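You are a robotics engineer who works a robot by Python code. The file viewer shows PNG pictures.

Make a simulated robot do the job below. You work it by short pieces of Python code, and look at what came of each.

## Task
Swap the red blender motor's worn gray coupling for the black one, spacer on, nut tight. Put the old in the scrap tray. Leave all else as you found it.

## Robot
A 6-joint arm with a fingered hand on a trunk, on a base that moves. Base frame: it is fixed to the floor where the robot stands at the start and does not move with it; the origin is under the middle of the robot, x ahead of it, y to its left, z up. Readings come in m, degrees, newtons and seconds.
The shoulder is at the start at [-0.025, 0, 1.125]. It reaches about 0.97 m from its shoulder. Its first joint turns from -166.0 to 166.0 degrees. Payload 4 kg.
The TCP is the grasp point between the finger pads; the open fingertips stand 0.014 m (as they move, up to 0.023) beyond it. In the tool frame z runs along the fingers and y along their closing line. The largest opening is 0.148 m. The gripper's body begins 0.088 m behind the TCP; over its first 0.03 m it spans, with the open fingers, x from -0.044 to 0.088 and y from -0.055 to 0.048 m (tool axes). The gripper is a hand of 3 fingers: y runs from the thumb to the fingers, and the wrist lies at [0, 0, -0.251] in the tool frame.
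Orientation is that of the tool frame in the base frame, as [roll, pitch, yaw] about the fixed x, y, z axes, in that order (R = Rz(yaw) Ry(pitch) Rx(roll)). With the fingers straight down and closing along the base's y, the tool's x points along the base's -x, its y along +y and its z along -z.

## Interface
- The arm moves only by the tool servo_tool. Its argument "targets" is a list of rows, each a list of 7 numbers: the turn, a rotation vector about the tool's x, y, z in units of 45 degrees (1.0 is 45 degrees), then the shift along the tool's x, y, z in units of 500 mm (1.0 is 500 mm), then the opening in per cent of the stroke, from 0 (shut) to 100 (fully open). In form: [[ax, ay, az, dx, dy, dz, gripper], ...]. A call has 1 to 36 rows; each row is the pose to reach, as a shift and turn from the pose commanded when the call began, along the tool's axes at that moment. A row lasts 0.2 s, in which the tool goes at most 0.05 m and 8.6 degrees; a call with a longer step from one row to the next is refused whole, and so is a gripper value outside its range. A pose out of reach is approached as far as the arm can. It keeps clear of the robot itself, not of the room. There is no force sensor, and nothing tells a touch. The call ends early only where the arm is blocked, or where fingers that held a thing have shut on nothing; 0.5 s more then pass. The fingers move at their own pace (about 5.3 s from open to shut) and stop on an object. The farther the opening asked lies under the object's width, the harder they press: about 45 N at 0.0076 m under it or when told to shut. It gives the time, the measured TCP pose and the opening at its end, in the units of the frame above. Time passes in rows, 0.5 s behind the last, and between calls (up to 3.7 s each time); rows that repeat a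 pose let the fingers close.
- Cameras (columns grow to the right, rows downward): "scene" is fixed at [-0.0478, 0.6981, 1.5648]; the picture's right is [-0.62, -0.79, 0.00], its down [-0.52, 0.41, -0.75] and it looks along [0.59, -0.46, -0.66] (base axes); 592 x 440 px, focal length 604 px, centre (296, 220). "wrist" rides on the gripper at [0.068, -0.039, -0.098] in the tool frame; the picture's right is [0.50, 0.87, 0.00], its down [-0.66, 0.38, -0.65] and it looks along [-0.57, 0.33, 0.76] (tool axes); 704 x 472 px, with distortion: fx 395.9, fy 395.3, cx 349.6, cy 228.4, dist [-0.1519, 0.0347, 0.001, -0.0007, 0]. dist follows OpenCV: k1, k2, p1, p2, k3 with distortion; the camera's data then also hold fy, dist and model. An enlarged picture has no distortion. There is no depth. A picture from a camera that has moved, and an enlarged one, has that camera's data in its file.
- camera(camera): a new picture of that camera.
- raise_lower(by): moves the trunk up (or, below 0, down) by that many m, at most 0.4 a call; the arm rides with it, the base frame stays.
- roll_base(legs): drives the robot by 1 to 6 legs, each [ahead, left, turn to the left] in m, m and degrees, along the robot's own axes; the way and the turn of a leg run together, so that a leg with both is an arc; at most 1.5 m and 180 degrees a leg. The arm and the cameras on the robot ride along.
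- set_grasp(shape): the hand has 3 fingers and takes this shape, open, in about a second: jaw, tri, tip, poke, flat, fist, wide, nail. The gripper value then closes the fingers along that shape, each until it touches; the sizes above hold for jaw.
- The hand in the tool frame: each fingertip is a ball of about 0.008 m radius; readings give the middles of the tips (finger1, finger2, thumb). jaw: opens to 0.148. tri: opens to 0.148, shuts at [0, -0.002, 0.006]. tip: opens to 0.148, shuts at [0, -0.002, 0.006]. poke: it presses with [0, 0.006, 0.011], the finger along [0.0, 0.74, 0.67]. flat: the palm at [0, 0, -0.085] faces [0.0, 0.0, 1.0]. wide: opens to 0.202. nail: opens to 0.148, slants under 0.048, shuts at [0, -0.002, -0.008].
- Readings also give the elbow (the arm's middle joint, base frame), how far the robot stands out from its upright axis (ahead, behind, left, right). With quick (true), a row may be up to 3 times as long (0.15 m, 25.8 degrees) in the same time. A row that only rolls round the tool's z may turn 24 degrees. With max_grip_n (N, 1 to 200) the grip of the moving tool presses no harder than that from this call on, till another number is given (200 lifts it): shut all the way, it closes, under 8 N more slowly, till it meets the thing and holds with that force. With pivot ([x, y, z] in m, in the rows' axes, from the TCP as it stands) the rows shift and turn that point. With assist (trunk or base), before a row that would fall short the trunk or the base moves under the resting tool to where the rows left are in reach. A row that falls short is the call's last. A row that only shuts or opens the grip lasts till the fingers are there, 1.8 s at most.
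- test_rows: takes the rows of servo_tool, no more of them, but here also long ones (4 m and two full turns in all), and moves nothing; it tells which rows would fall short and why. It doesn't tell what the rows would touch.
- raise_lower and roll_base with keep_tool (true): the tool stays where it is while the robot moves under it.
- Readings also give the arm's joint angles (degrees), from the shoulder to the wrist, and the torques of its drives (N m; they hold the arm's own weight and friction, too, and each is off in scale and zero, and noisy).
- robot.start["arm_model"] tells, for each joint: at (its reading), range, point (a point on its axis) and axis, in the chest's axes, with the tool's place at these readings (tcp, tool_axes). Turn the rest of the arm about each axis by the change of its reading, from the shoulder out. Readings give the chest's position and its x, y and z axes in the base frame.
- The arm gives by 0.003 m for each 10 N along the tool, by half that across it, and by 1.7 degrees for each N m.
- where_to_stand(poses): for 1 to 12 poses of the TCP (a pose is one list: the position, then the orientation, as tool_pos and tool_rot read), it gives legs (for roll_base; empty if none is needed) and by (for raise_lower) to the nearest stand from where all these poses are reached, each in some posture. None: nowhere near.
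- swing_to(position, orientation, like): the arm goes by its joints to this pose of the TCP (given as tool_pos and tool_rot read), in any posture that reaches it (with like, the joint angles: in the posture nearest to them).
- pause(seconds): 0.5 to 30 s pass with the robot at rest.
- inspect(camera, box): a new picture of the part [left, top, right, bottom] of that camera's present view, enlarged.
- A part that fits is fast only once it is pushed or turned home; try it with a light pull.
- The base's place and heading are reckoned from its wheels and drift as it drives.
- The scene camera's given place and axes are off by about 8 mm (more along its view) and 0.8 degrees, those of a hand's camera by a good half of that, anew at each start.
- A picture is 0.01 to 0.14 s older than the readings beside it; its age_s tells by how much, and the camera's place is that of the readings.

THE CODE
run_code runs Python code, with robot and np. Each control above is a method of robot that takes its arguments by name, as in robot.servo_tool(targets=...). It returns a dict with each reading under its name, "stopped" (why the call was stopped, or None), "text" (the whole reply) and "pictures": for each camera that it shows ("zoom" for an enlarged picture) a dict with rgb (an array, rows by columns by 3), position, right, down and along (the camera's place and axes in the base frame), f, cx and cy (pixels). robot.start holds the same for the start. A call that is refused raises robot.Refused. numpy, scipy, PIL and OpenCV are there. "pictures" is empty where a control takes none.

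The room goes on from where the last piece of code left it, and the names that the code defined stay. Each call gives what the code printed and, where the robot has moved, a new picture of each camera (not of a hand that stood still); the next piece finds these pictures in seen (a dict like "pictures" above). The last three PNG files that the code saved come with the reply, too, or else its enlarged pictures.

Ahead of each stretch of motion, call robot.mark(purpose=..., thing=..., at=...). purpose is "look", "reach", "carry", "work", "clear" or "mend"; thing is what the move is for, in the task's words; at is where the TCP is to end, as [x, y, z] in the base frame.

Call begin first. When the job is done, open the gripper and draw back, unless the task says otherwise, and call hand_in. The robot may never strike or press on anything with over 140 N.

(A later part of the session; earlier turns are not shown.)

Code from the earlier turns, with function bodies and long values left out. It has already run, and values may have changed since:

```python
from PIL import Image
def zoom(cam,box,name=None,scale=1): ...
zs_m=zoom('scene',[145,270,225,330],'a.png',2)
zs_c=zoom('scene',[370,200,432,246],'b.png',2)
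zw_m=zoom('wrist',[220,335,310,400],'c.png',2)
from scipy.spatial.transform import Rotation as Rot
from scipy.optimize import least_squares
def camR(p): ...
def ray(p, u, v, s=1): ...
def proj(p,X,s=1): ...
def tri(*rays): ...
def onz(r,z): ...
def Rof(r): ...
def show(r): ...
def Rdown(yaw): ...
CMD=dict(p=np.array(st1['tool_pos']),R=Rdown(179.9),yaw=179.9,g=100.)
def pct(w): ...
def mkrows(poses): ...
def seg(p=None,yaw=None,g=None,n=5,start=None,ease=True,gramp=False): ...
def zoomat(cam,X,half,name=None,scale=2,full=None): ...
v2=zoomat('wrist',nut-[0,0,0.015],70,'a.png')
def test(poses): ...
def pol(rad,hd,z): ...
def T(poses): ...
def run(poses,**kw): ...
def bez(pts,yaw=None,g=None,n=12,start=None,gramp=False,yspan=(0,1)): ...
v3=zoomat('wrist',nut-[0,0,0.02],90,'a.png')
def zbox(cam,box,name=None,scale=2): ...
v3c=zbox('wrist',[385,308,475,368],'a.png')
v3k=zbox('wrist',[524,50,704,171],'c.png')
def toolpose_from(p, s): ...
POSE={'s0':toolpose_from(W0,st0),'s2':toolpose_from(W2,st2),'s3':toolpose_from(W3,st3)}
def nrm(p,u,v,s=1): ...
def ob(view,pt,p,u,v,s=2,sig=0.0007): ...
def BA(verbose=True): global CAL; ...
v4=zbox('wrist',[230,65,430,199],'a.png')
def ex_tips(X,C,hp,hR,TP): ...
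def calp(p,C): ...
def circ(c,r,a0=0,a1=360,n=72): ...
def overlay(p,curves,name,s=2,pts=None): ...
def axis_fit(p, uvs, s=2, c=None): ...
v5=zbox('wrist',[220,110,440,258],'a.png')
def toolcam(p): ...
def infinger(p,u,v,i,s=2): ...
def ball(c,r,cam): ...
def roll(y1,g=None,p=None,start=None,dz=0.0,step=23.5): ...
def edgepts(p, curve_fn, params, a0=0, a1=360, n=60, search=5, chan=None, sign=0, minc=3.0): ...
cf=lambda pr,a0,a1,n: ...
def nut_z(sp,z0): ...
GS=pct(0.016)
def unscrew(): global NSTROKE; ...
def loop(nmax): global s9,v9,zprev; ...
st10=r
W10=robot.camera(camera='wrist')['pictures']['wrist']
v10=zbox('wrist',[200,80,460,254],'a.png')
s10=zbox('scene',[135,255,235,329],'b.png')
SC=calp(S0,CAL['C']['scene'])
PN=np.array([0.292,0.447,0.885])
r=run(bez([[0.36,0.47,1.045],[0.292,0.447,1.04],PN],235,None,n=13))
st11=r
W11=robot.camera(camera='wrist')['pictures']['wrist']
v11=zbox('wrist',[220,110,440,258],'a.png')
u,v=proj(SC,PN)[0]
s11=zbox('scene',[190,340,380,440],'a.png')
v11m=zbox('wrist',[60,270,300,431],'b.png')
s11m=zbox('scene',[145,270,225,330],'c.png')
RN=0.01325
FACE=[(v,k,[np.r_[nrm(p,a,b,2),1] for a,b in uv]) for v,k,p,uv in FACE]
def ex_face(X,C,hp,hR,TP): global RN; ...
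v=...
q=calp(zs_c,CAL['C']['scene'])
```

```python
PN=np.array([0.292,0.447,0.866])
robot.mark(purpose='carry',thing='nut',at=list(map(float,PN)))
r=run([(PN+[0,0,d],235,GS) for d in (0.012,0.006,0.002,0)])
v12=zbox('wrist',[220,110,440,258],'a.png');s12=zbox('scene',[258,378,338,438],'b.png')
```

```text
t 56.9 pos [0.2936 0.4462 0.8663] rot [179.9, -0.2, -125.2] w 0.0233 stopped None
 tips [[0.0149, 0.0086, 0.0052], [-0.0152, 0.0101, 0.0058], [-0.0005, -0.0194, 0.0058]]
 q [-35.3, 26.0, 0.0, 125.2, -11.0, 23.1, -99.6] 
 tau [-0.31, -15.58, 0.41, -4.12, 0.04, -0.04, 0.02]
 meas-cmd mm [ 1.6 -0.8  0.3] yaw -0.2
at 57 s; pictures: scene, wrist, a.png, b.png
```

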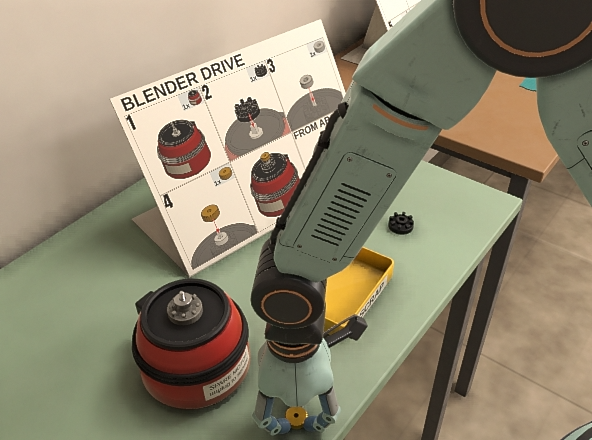

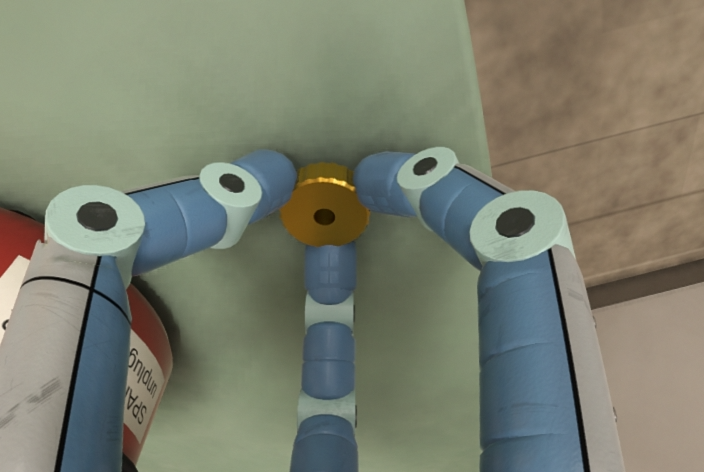

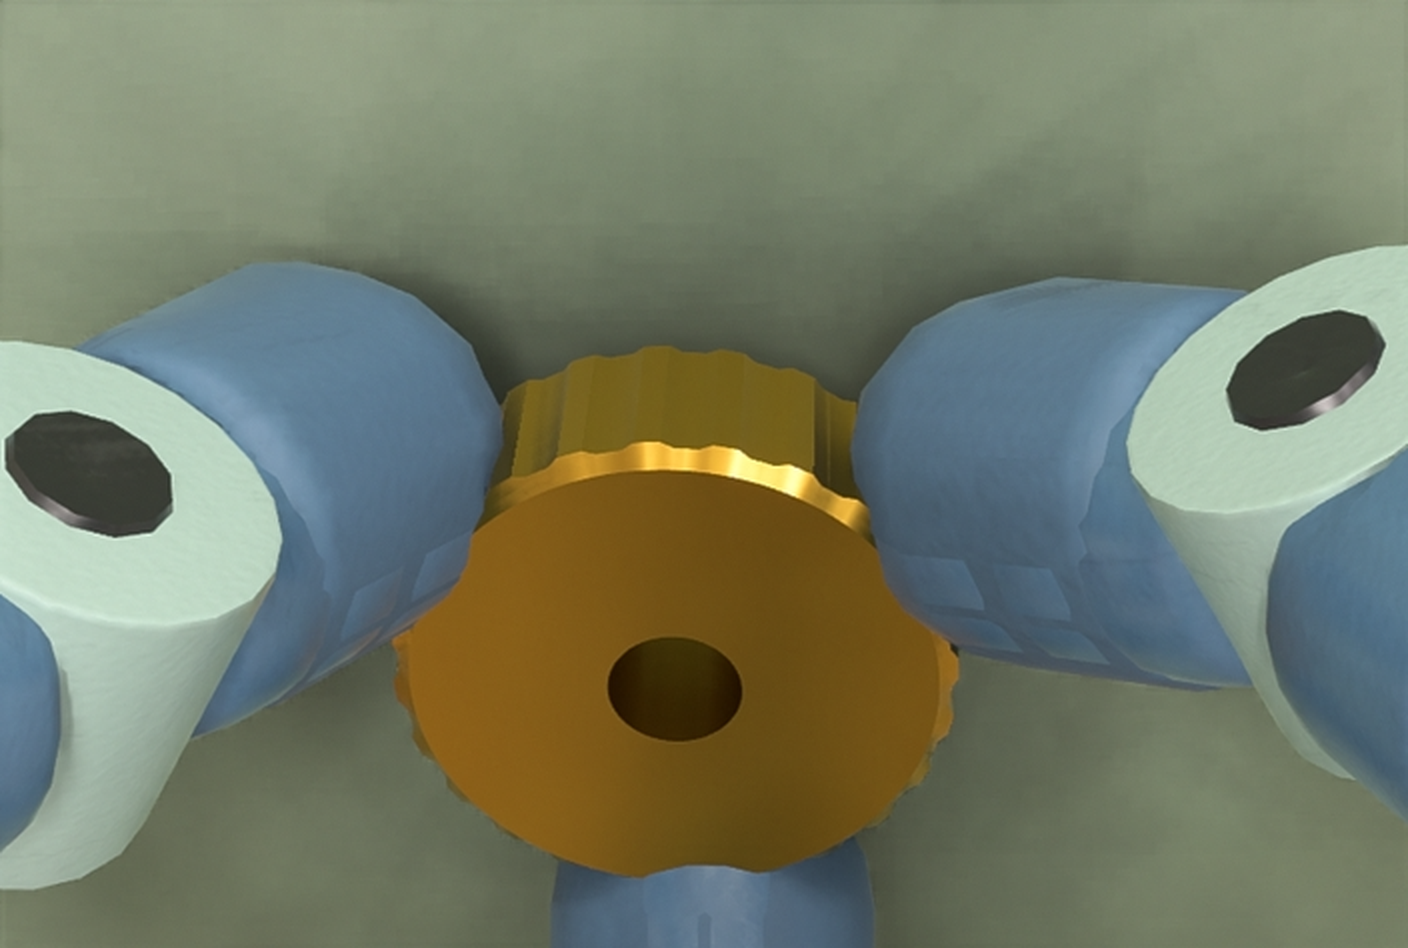

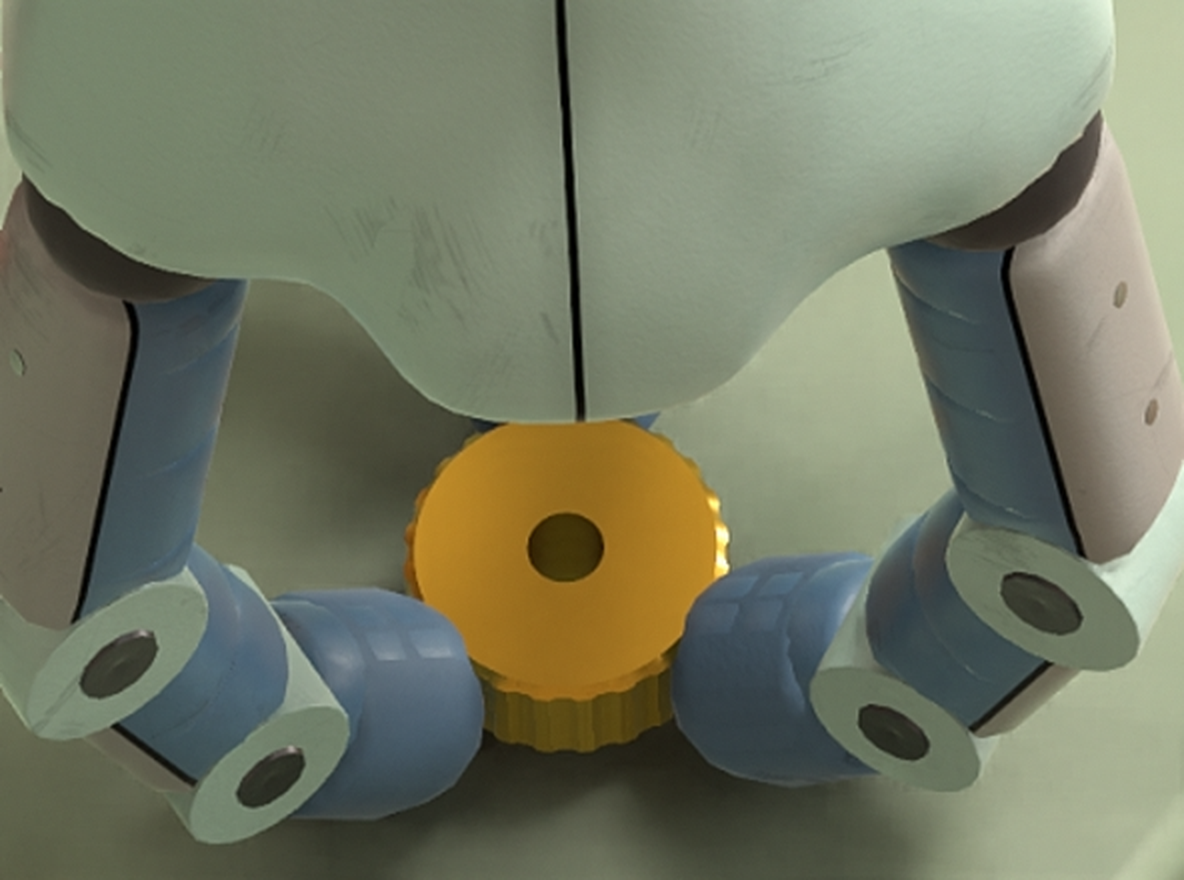

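```python
PN=np.array([0.292,0.447,0.8638])
r=run([(PN,235,GS)])
v13=zbox('wrist',[220,110,440,258],'a.png');s13=zbox('scene',[258,378,338,438],'b.png')
```

```text
t 57.6 pos [0.2934 0.4458 0.8658] rot [179.9, -0.1, -125.2] w 0.0233 stopped None
 tips [[0.0149, 0.0086, 0.0052], [-0.0152, 0.0101, 0.0058], [-0.0005, -0.0194, 0.0058]]
 q [-35.3, 26.1, 0.0, 125.3, -11.1, 23.0, -99.6] 
 tau [-0.39, -14.25, 0.56, -3.6, 0.07, 0.0, -0.03]
 meas-cmd mm [ 1.4 -1.2  2. ] yaw -0.2
at 58 s; pictures: scene, wrist, a.png, b.png
```

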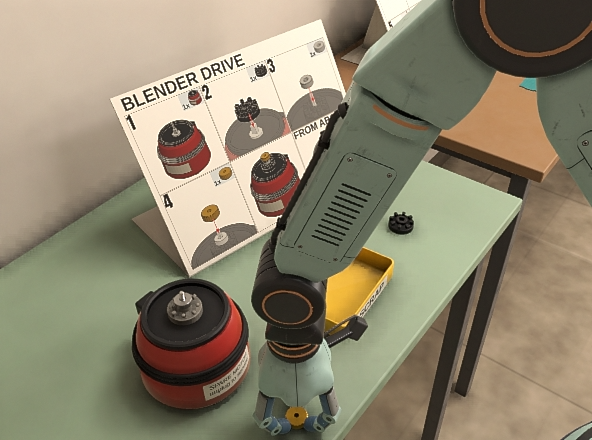

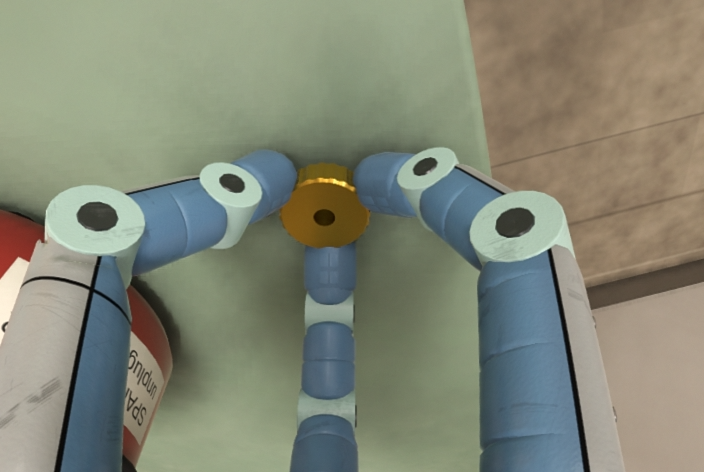

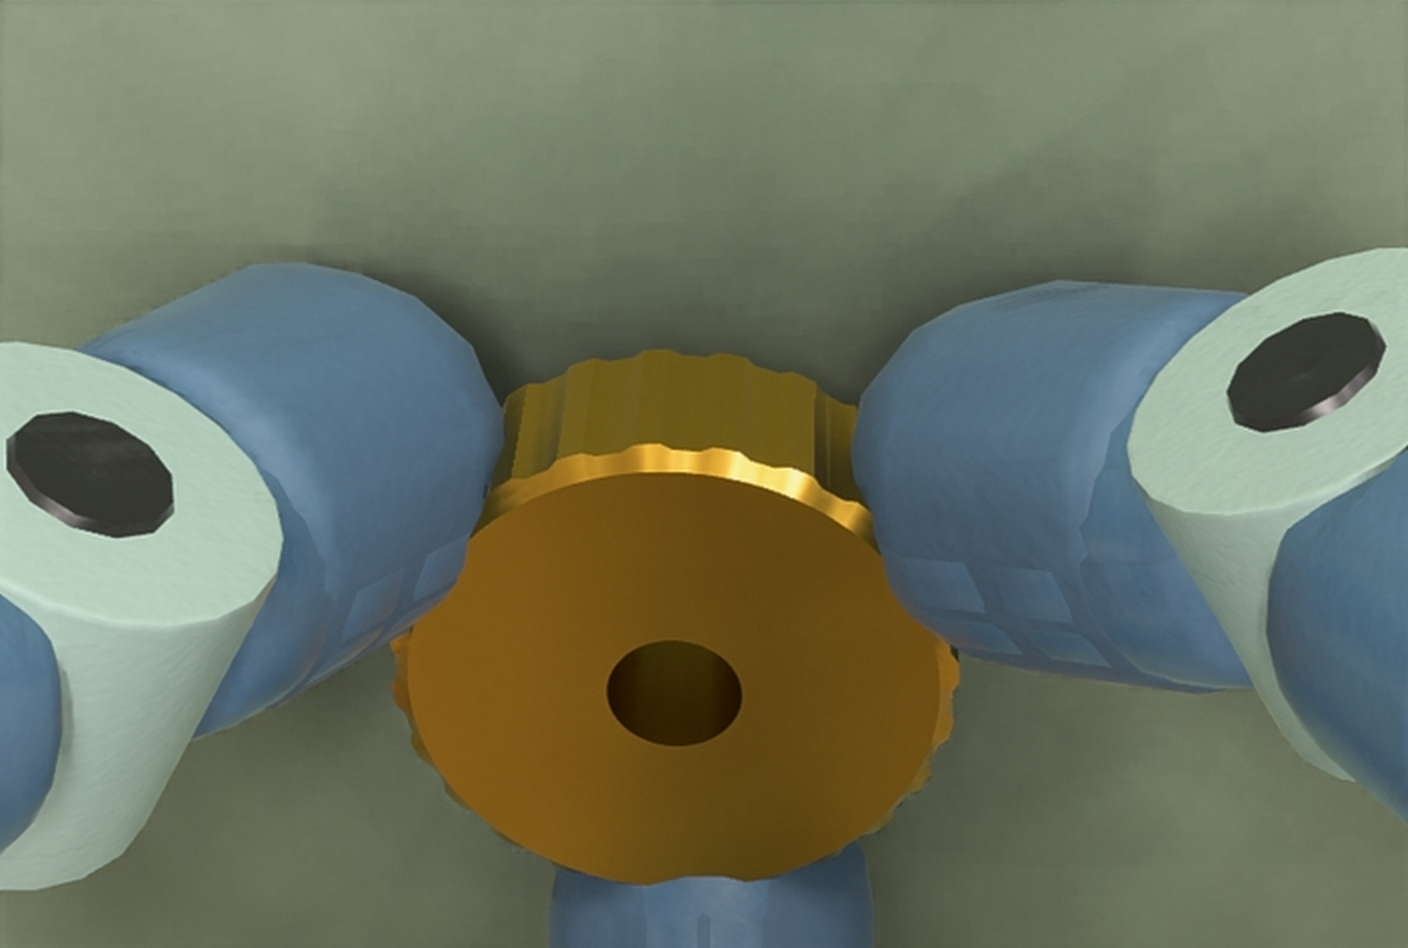

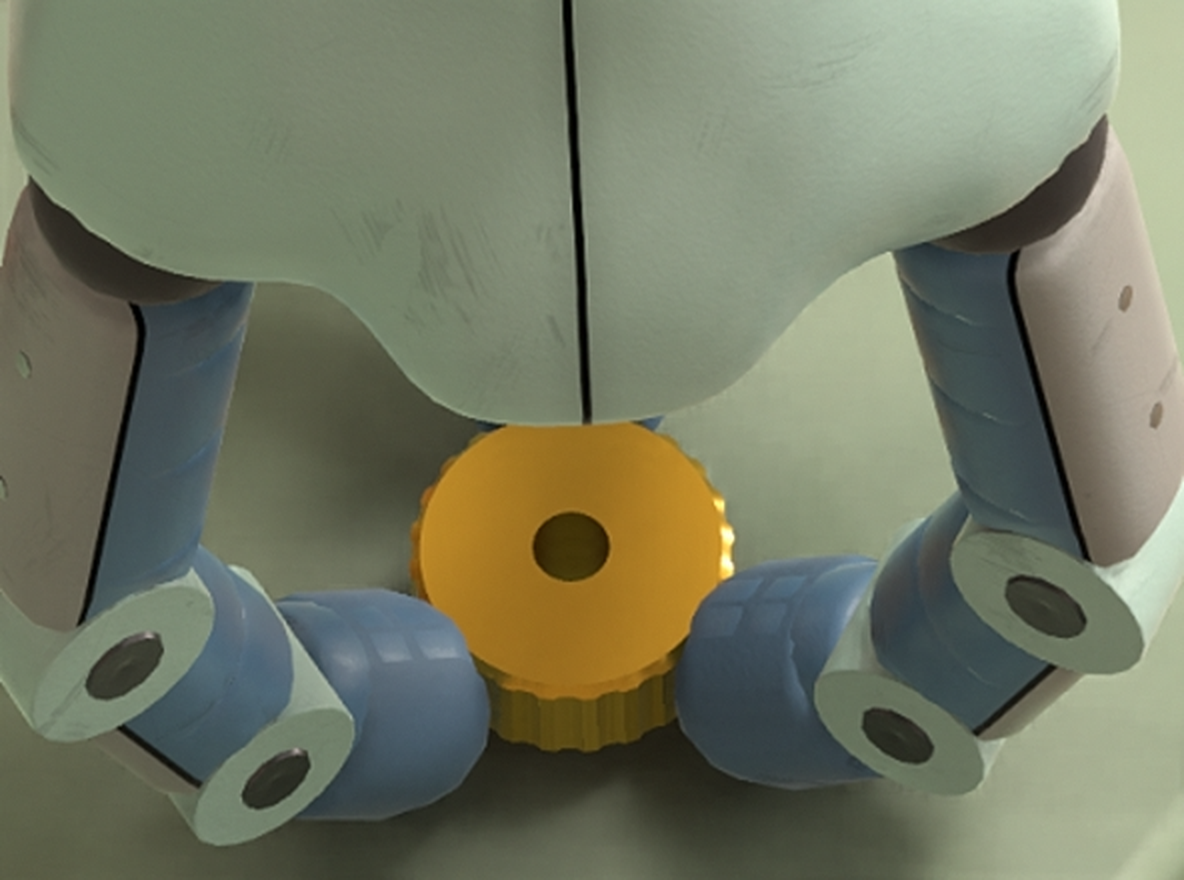

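```python
N=CAL['X']['nut'].copy();AX=CAL['X']['shaft'].copy()
qs=calp(s11m,CAL['C']['scene']);q10=calp(v10,CAL['C']['s10']);q4=calp(v4,CAL['C']['s4']);q0=calp(zw_m,CAL['C']['s0']);q2=calp(v2,CAL['C']['s2'])
def polar(X,c): d=X-c;return round(np.hypot(d[0],d[1])*1e3,2),round(np.degrees(np.arctan2(d[1],d[0])),1),round(X[2],4)
print('scene')
for uv in [(384,540),(427,625),(572,660),(722,610),(778,502),(725,378),(428,415)]: print(polar(onz(ray(qs,*uv,2),0.981),AX))
print('v10')
for uv in [(533,342),(545,195),(690,115),(862,152),(947,275),(912,415)]: print(polar(onz(ray(q10,*uv,2),0.981),AX))
print('v2')
for uv in [(620,432),(640,352),(730,322),(848,352),(922,422),(912,462)]: print(polar(onz(ray(q2,*uv,2),0.981),AX))
for a,b in [((384,540),(690,115)),((427,625),(862,152)),((572,660),(947,275)),((428,415),(545,195))]:
    X,e=tri(ray(qs,*a,2),ray(q10,*b,2));print(polar(X,AX),e)
qc=calp(zs_c,CAL['C']['scene']);q3c=calp(v3c,CAL['C']['s3']);BC=CAL['X']['bc']
T1=[(493,250),(650,240),(773,309),(806,408),(720,483),(564,488),(435,426),(410,328)]
print('black teeth',axis_fit(qc,T1,c=BC))
rr,dz,_=axis_fit(qc,T1,c=BC)
print([polar(onz(ray(qc,*uv,2),BC[2]+dz/1e3),BC)[:2] for uv in T1])
print('square',[polar(onz(ray(qc,*uv,2),BC[2]),BC)[:2] for uv in [(565,321),(669,341),(647,408),(541,386)]])
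print('square',[polar(onz(ray(q3c,*uv,2),BC[2]),BC)[:2] for uv in [(638,554),(722,518),(779,561),(695,598)]])
print('spacer top',axis_fit(qs,[(430,445),(545,526),(690,415)],c=N),'bot',axis_fit(qs,[(445,520),(555,579),(697,480)],c=N))
```

```text
scene
(np.float64(16.49), np.float64(64.9), np.float64(0.981))
(np.float64(17.22), np.float64(102.5), np.float64(0.981))
(np.float64(17.53), np.float64(148.4), np.float64(0.981))
(np.float64(18.63), np.float64(-168.8), np.float64(0.981))
(np.float64(17.49), np.float64(-128.5), np.float64(0.981))
(np.float64(18.12), np.float64(-76.1), np.float64(0.981))
(np.float64(17.81), np.float64(15.7), np.float64(0.981))
v10
(np.float64(16.51), np.float64(54.3), np.float64(0.981))
(np.float64(17.82), np.float64(11.4), np.float64(0.981))
(np.float64(17.09), np.float64(-32.5), np.float64(0.981))
(np.float64(17.2), np.float64(-78.0), np.float64(0.981))
(np.float64(17.35), np.float64(-119.2), np.float64(0.981))
(np.float64(16.84), np.float64(-162.9), np.float64(0.981))
v2
(np.float64(17.46), np.float64(-80.0), np.float64(0.981))
(np.float64(18.62), np.float64(-135.1), np.float64(0.981))
(np.float64(20.52), np.float64(-172.7), np.float64(0.981))
(np.float64(19.22), np.float64(148.9), np.float64(0.981))
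(np.float64(17.69), np.float64(102.6), np.float64(0.981))
(np.float64(16.23), np.float64(74.2), np.float64(0.981))
(np.float64(14.91), np.float64(12.8), np.float64(0.9661)) [0.00856474609776688, 0.008564746097766912]
(np.float64(3.6), np.float64(-0.1), np.float64(0.964)) [0.013409666226024972, 0.01340966622602491]
(np.float64(10.01), np.float64(-162.2), np.float64(0.9687)) [0.009475489743384906, 0.009475489743384908]
(np.float64(18.01), np.float64(13.6), np.float64(0.9802)) [0.0004425206433740021, 0.00044252064337432876]
black teeth (np.float64(18.2138116289469), np.float64(0.04937195894738622), np.float64(0.3778151513466437))
[(np.float64(18.22), np.float64(-11.5)), (np.float64(18.47), np.float64(-58.5)), (np.float64(17.84), np.float64(-104.0)), (np.float64(18.41), np.float64(-148.8)), (np.float64(18.36), np.float64(167.7)), (np.float64(17.92), np.float64(122.0)), (np.float64(18.47), np.float64(78.0)), (np.float64(18.02), np.float64(34.1))]
square [(np.float64(6.81), np.float64(-12.9)), (np.float64(6.93), np.float64(-101.3)), (np.float64(6.73), np.float64(167.2)), (np.float64(6.89), np.float64(76.0))]
square [(np.float64(6.83), np.float64(165.5)), (np.float64(6.68), np.float64(76.6)), (np.float64(6.83), np.float64(-14.0)), (np.float64(6.9), np.float64(-103.2))]
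spacer top (np.float64(11.04846183304546), np.float64(-14.42947731436417), np.float64(0.03779919980827218)) bot (np.float64(11.007201752399162), np.float64(-21.265886996322813), np.float64(0.10936449409394353))
at 58 s; pictures: none, as the robot has not moved
```

```python
robot.mark(purpose='clear',thing='nut',at=list(map(float,PN+[0,0,0.03])))
r=run([(PN+[0,0,0.001],235,GS),(PN+[0,0,0.001],235,pct(0.04))]+[(PN+[0,0,d],235,pct(0.04)) for d in (0.006,0.016,0.03)])
st14=r;W14=robot.camera(camera='wrist')['pictures']['wrist'];v14=zbox('wrist',[230,85,430,219],'c.png')
PA=np.array([0.4497,0.5031,0.0])
PS=PA+[0,0,0.9953]
robot.mark(purpose='reach',thing='spacer',at=list(map(float,PS)))
a=bez([[0.292,0.447,1.05],[0.38,0.48,1.075],[0.4497,0.5031,1.07],PA+[0,0,1.022]],245,pct(0.034),n=13)
a+=[(PA+[0,0,z],245,pct(0.034)) for z in (1.011,1.002,0.9953)]
r=run(a)
st15=r;W15=robot.camera(camera='wrist')['pictures']['wrist']
v15=zbox('wrist',[220,110,440,258],'a.png');s15=zbox('scene',[145,270,225,330],'b.png');s15n=zbox('scene',[258,378,338,438])
```

```text
t 59.7 pos [0.2918 0.4485 0.8939] rot [180.0, -0.1, -125.3] w 0.0385 stopped None
 tips [[0.0235, 0.0136, 0.006], [-0.0223, 0.0138, 0.0059], [0.0003, -0.0277, 0.006]]
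 q [-35.8, 22.0, 0.0, 125.3, -9.6, 27.0, -100.7] 
 tau [-0.13, -14.11, 0.48, -4.69, 0.17, 0.08, -0.07]
 meas-cmd mm [-0.2  1.5  0.1] yaw -0.3
t 63.4 pos [0.4486 0.5008 0.9946] rot [-179.9, -0.1, -115.1] w 0.0328 stopped None
 tips [[0.0206, 0.0121, 0.006], [-0.0226, 0.0122, 0.0061], [-0.0002, -0.0247, 0.0071]]
 q [-31.6, 29.5, 0.0, 87.5, -4.8, 56.7, -120.9] 
 tau [-0.91, -18.14, 0.43, -7.04, 0.08, 0.01, -0.01]
 meas-cmd mm [-1.1 -2.3 -0.7] yaw -0.1
at 63 s; pictures: scene, wrist, c.png, a.png, b.png
```

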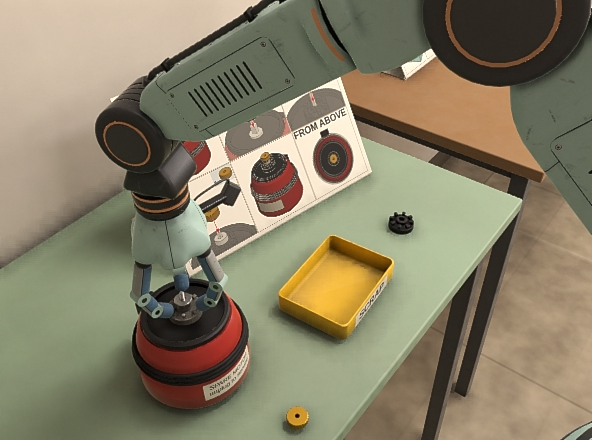

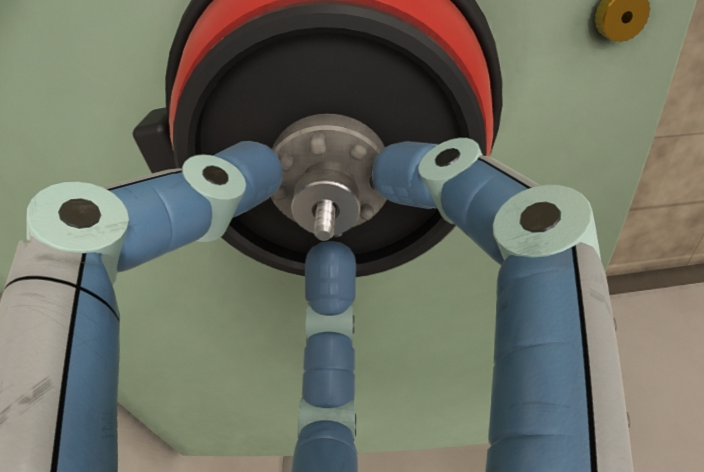

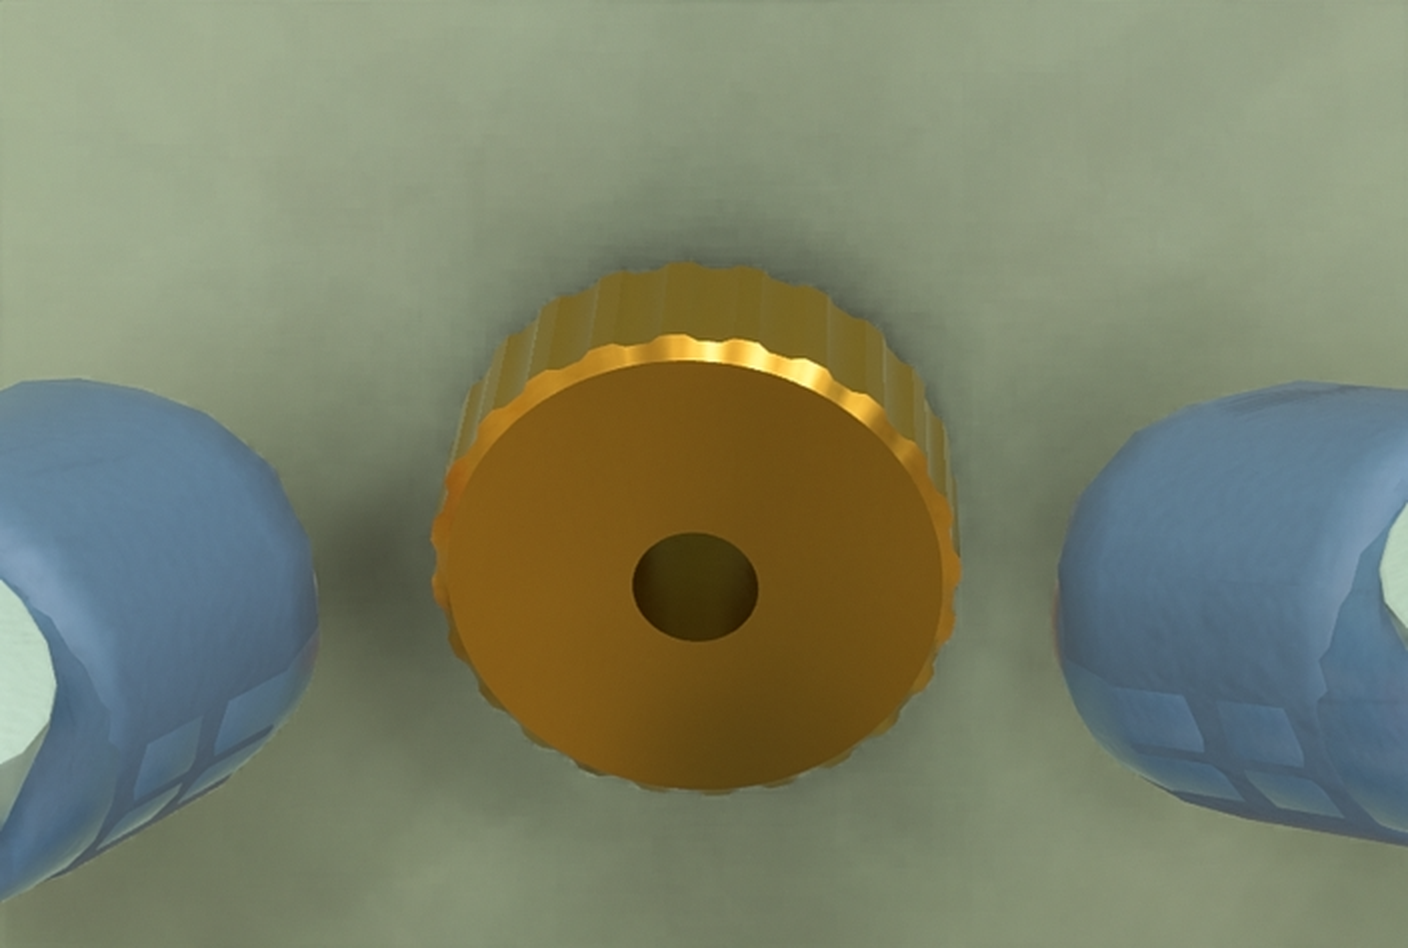

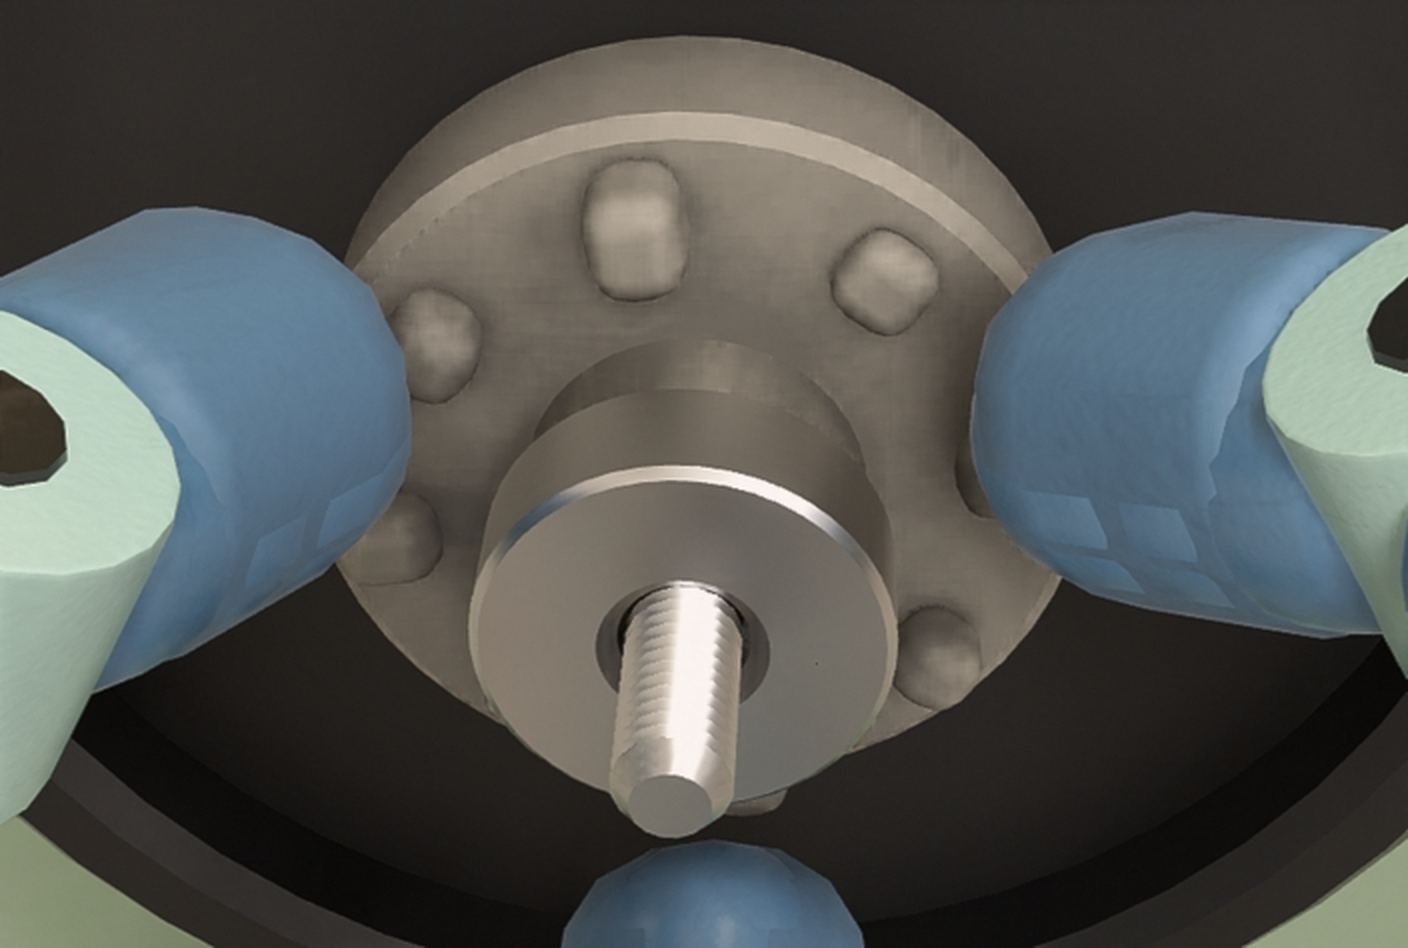

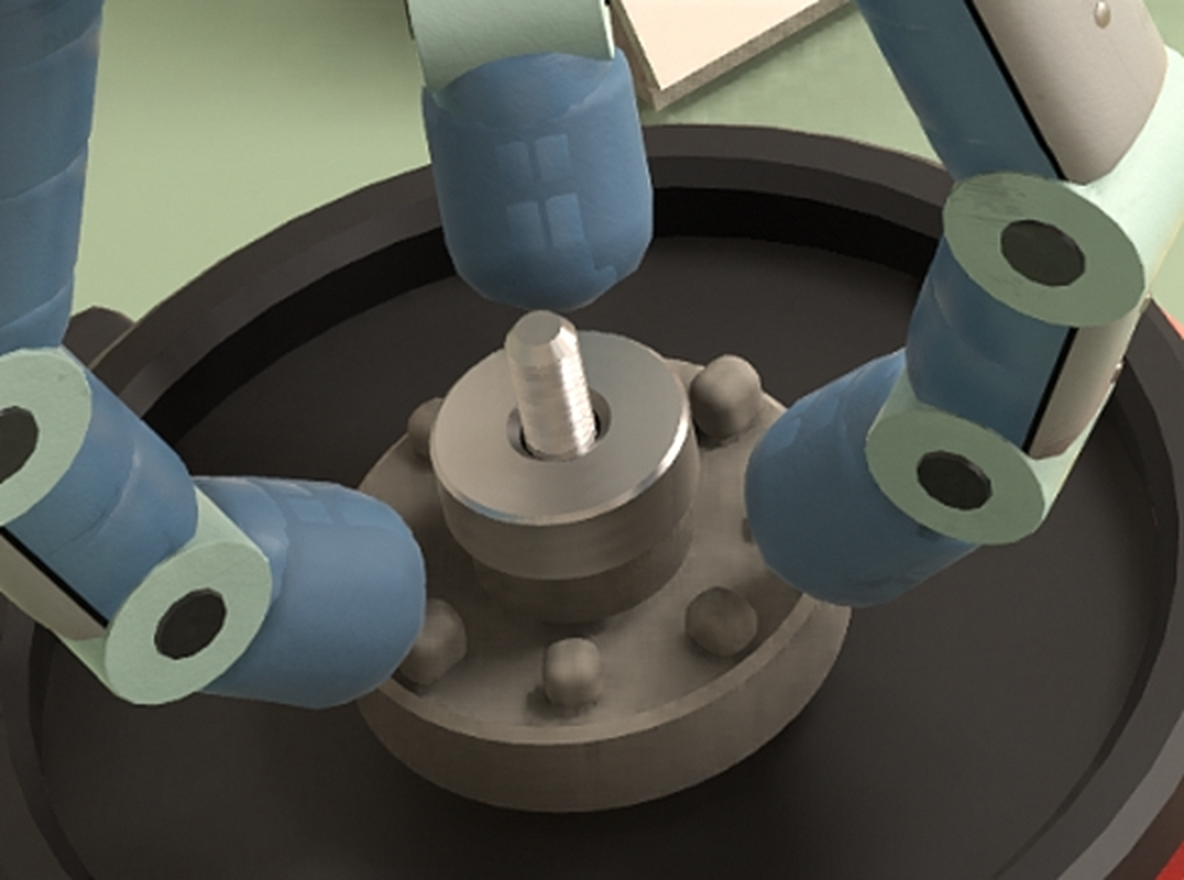

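```python
def cf5(pr,a0,a1,n):
    c=np.array(pr[:3]);r=pr[3];tx,ty=(pr[4],pr[5]) if len(pr)>4 else (0,0)
    a=np.radians(np.linspace(a0,a1,n));P=np.c_[r*np.cos(a),r*np.sin(a),np.zeros(n)]
    return P@Rot.from_rotvec([tx,ty,0]).as_matrix().T+c
def fit_pts(q,e,c0,r,tilt=False):
    rs=[ray(q,u,v) for u,v in e];O=rs[0][0];D=np.array([d for o,d in rs])
    def f(x):
        n=Rot.from_rotvec([x[3],x[4],0]).as_matrix()[:,2] if tilt else np.array([0,0,1.])
        X=O+D*(((x[:3]-O)@n)/(D@n))[:,None];return np.linalg.norm(X-x[:3],axis=1)-r
    x0=np.r_[c0[:3],0,0] if tilt else np.array(c0[:3],float)
    so=least_squares(f,x0,x_scale=1e-3,loss='cauchy',f_scale=5e-5) if len(e)>8 else least_squares(f,x0,x_scale=1e-3)
    return so.x,so.fun
def fit_circle(q,uvs,r,c0=(0,0,0),arcs=((0,360),),tilt=False,name=None,search=3,sign=0):
    x,_=fit_pts(q,np.array(uvs)/2,np.array(c0,float),r) if uvs is not None else (np.array(c0,float),0)
    for it in range(2):
        pr=[*x[:3],r,*x[3:]]
        es=[edgepts(q,cf5,pr,a0,a1,max(4,int(abs(a1-a0)/3)),search=search if it==0 else 2,sign=sign,minc=1.5) for a0,a1 in arcs]
        e=np.vstack([k for k in es if len(k)])
        x,res=fit_pts(q,e,x,r,tilt)
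    print('circle',x[:3]*1e3,'tilt',np.degrees(x[3:]),'n',len(e),'medres',np.median(np.abs(res))*1e3)
    if name: overlay(q,[cf5([*x[:3],r,*x[3:]],0,360,120)],name,pts=e[np.abs(res)<1e-4])
    return x
v15n=zbox('wrist',[570,0,674,70],'c.png')
POSE['s15']=toolpose_from(W15,st15);POSE['s14']=toolpose_from(W14,st14)
ob('s15','shaft',v15,671,805);ob('s15','sp',v15,683,641,sig=0.001)
x=fit_circle(toolcam(v15),[(468,625),(680,465),(898,650)],0.01105,arcs=((-150,90),),name='a.png')
Image.fromarray(s15n['rgb']).resize((1184,880),Image.LANCZOS).save('b.png')
```

```text
circle [-1.3029 -0.4059  3.9103] tilt [] n 80 medres 0.009338217157473655
at 63 s; pictures: c.png, a.png, b.png
```

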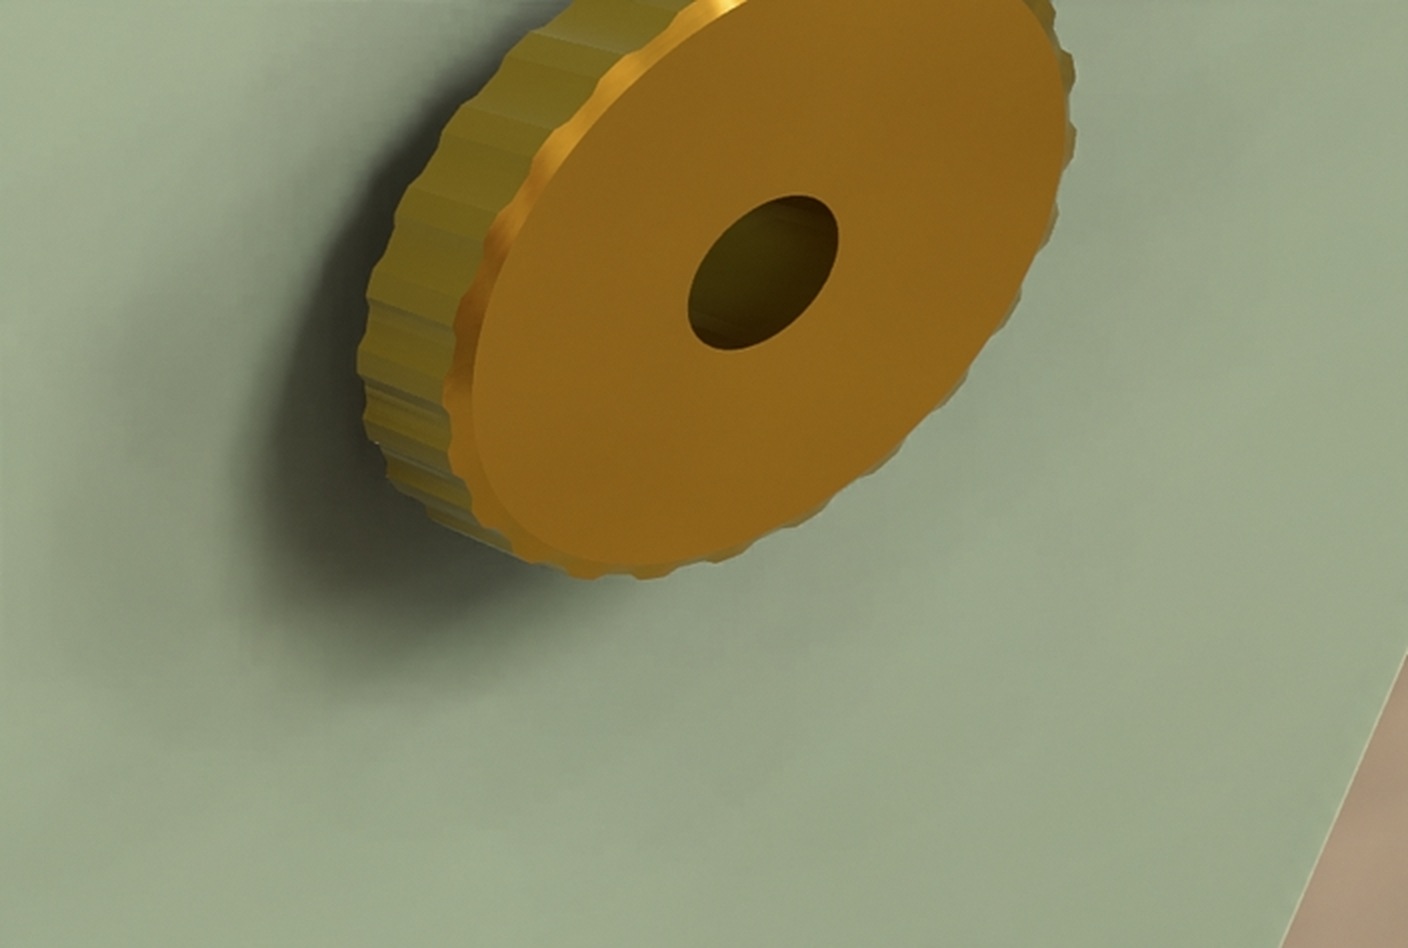

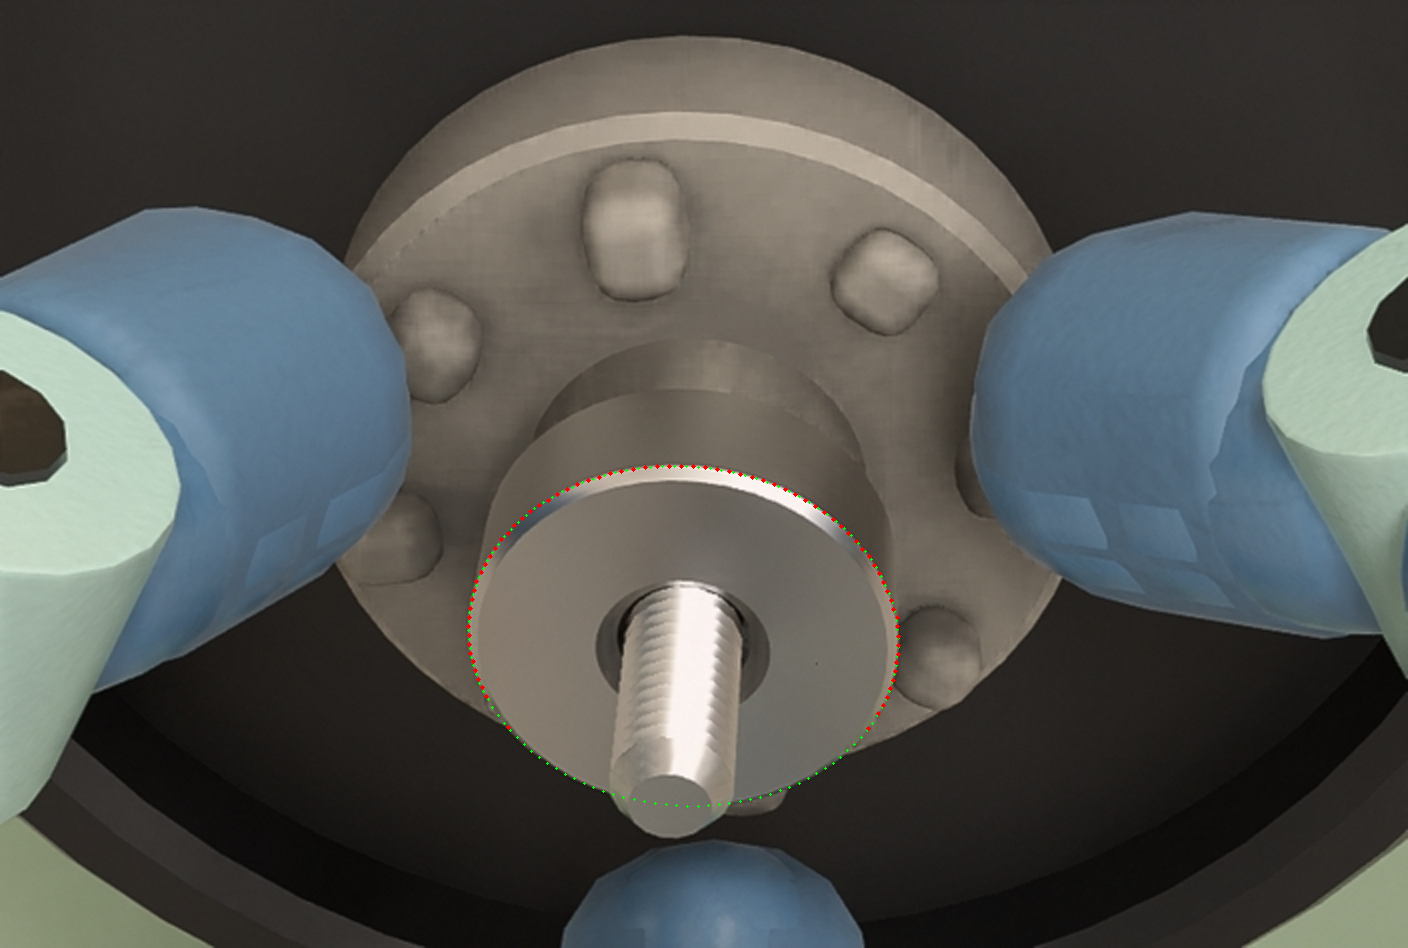

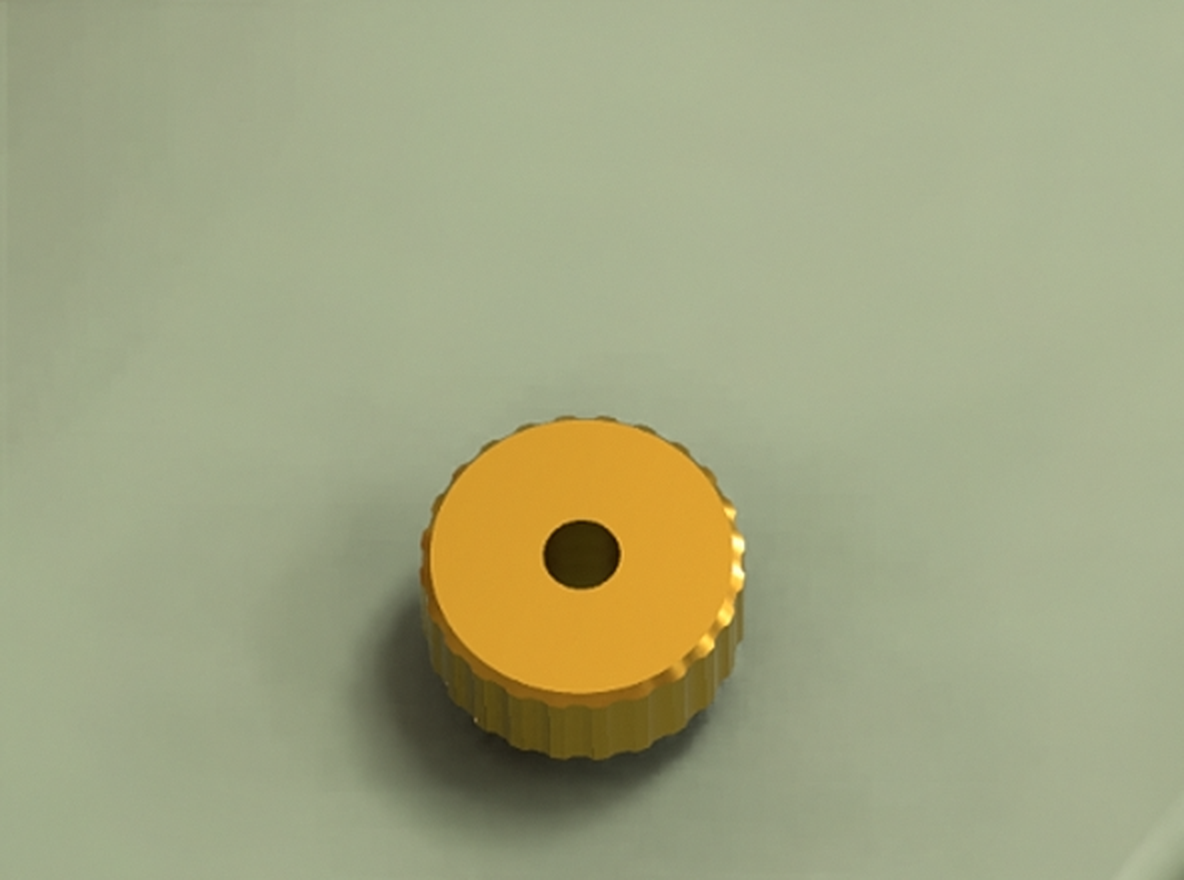

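```python
ob('s15','nt',v15n,763,273,sig=0.001);ob('s14','nt',v14,695.5,587);ob('scene','nt',s15n,582,554.5,sig=0.0003)
FACE.append(('s14','nt',[np.r_[nrm(v14,a,b,2),1] for a,b in [(448,580),(944,580),(700,360),(700,789)]]))
BA()
x=fit_circle(toolcam(v15),[(468,625),(680,465),(898,650)],0.01105,arcs=((-150,90),))
d=CMD['R']@np.r_[x[:2],0];PA=PA+d;PS=PA+[0,0,0.9963];print(PA)
robot.mark(purpose='reach',thing='spacer',at=list(map(float,PS)))
GSP=pct(0.012)
r=run([(PS,245,pct(0.029)),(PS,245,GSP)],max_grip_n=6)
v16=zbox('wrist',[220,110,440,258],'a.png');s16=zbox('scene',[145,270,225,330],'b.png')
```

```text
cost 53.2077735521232 dof 65 max 3.2360167291365265
HE dp [2.392  6.9781 1.6329] [0.4691 0.4235 1.1848] dR [ 0.4103 -0.2093 -0.1439] [0.0942 0.1019 0.1098]
scene [ 5.7591 -0.4925 -3.1826] [ 0.6363 -0.5322  0.9493] tip [ 1.6418 -2.1657]
arrow [0.6253 0.3465 0.8899] [2.2112 1.1659 2.0681]
bc [0.4734 0.0697 0.8694] [1.2607 1.5768 1.723 ]
card [0.6027 0.4213 0.8557] [1.0883 0.7972 1.6948]
card0 [0.6062 0.4209 0.8492] [1.2687 0.942  2.0544]
cardb [0.79   0.4306 0.8564] [8.8574 2.3746 4.9249]
cardi [0.6063 0.4124 0.862 ] [1.1119 0.8328 1.6889]
four [0.6229 0.4433 0.9863] [16.608   2.2696  6.8901]
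lab1 [0.3793 0.5279 0.8759] [0.4725 0.4144 1.2957]
lab2 [0.3805 0.5274 0.9057] [0.4718 0.4013 1.2691]
n10 [0.4514 0.5028 1.0355] [0.358  0.3273 1.1515]
n11 [0.2918 0.4463 0.8837] [0.4548 0.4519 1.2457]
nt [0.2926 0.4462 0.8657] [0.3942 0.4281 1.2459]
nut [0.4504 0.5016 1.0053] [0.3054 0.2861 1.1568]
shaft [0.4504 0.5016 1.0035] [0.2964 0.284  1.1547]
sp [0.4505 0.5015 0.991 ] [0.305  0.3095 1.1716]
circle [-1.258  -0.2604  3.9397] tilt [] n 80 medres 0.008310138699185038
[ 0.4505  0.5041 -0.    ]
t 64.8 pos [0.4512 0.5038 0.9961] rot [-179.9, -0.1, -115.1] w 0.0208 stopped None
 tips [[0.0182, 0.0085, 0.006], [-0.0121, 0.0071, 0.0054], [-0.0005, -0.016, 0.0047]]
 q [-31.8, 29.7, 0.0, 86.8, -4.8, 57.2, -120.8] 
 tau [-0.4, -18.36, 0.5, -7.28, -0.03, -0.66, -0.05]
 meas-cmd mm [ 0.7324 -0.3301 -0.2   ] yaw -0.1
at 65 s; pictures: scene, wrist, a.png, b.png
```

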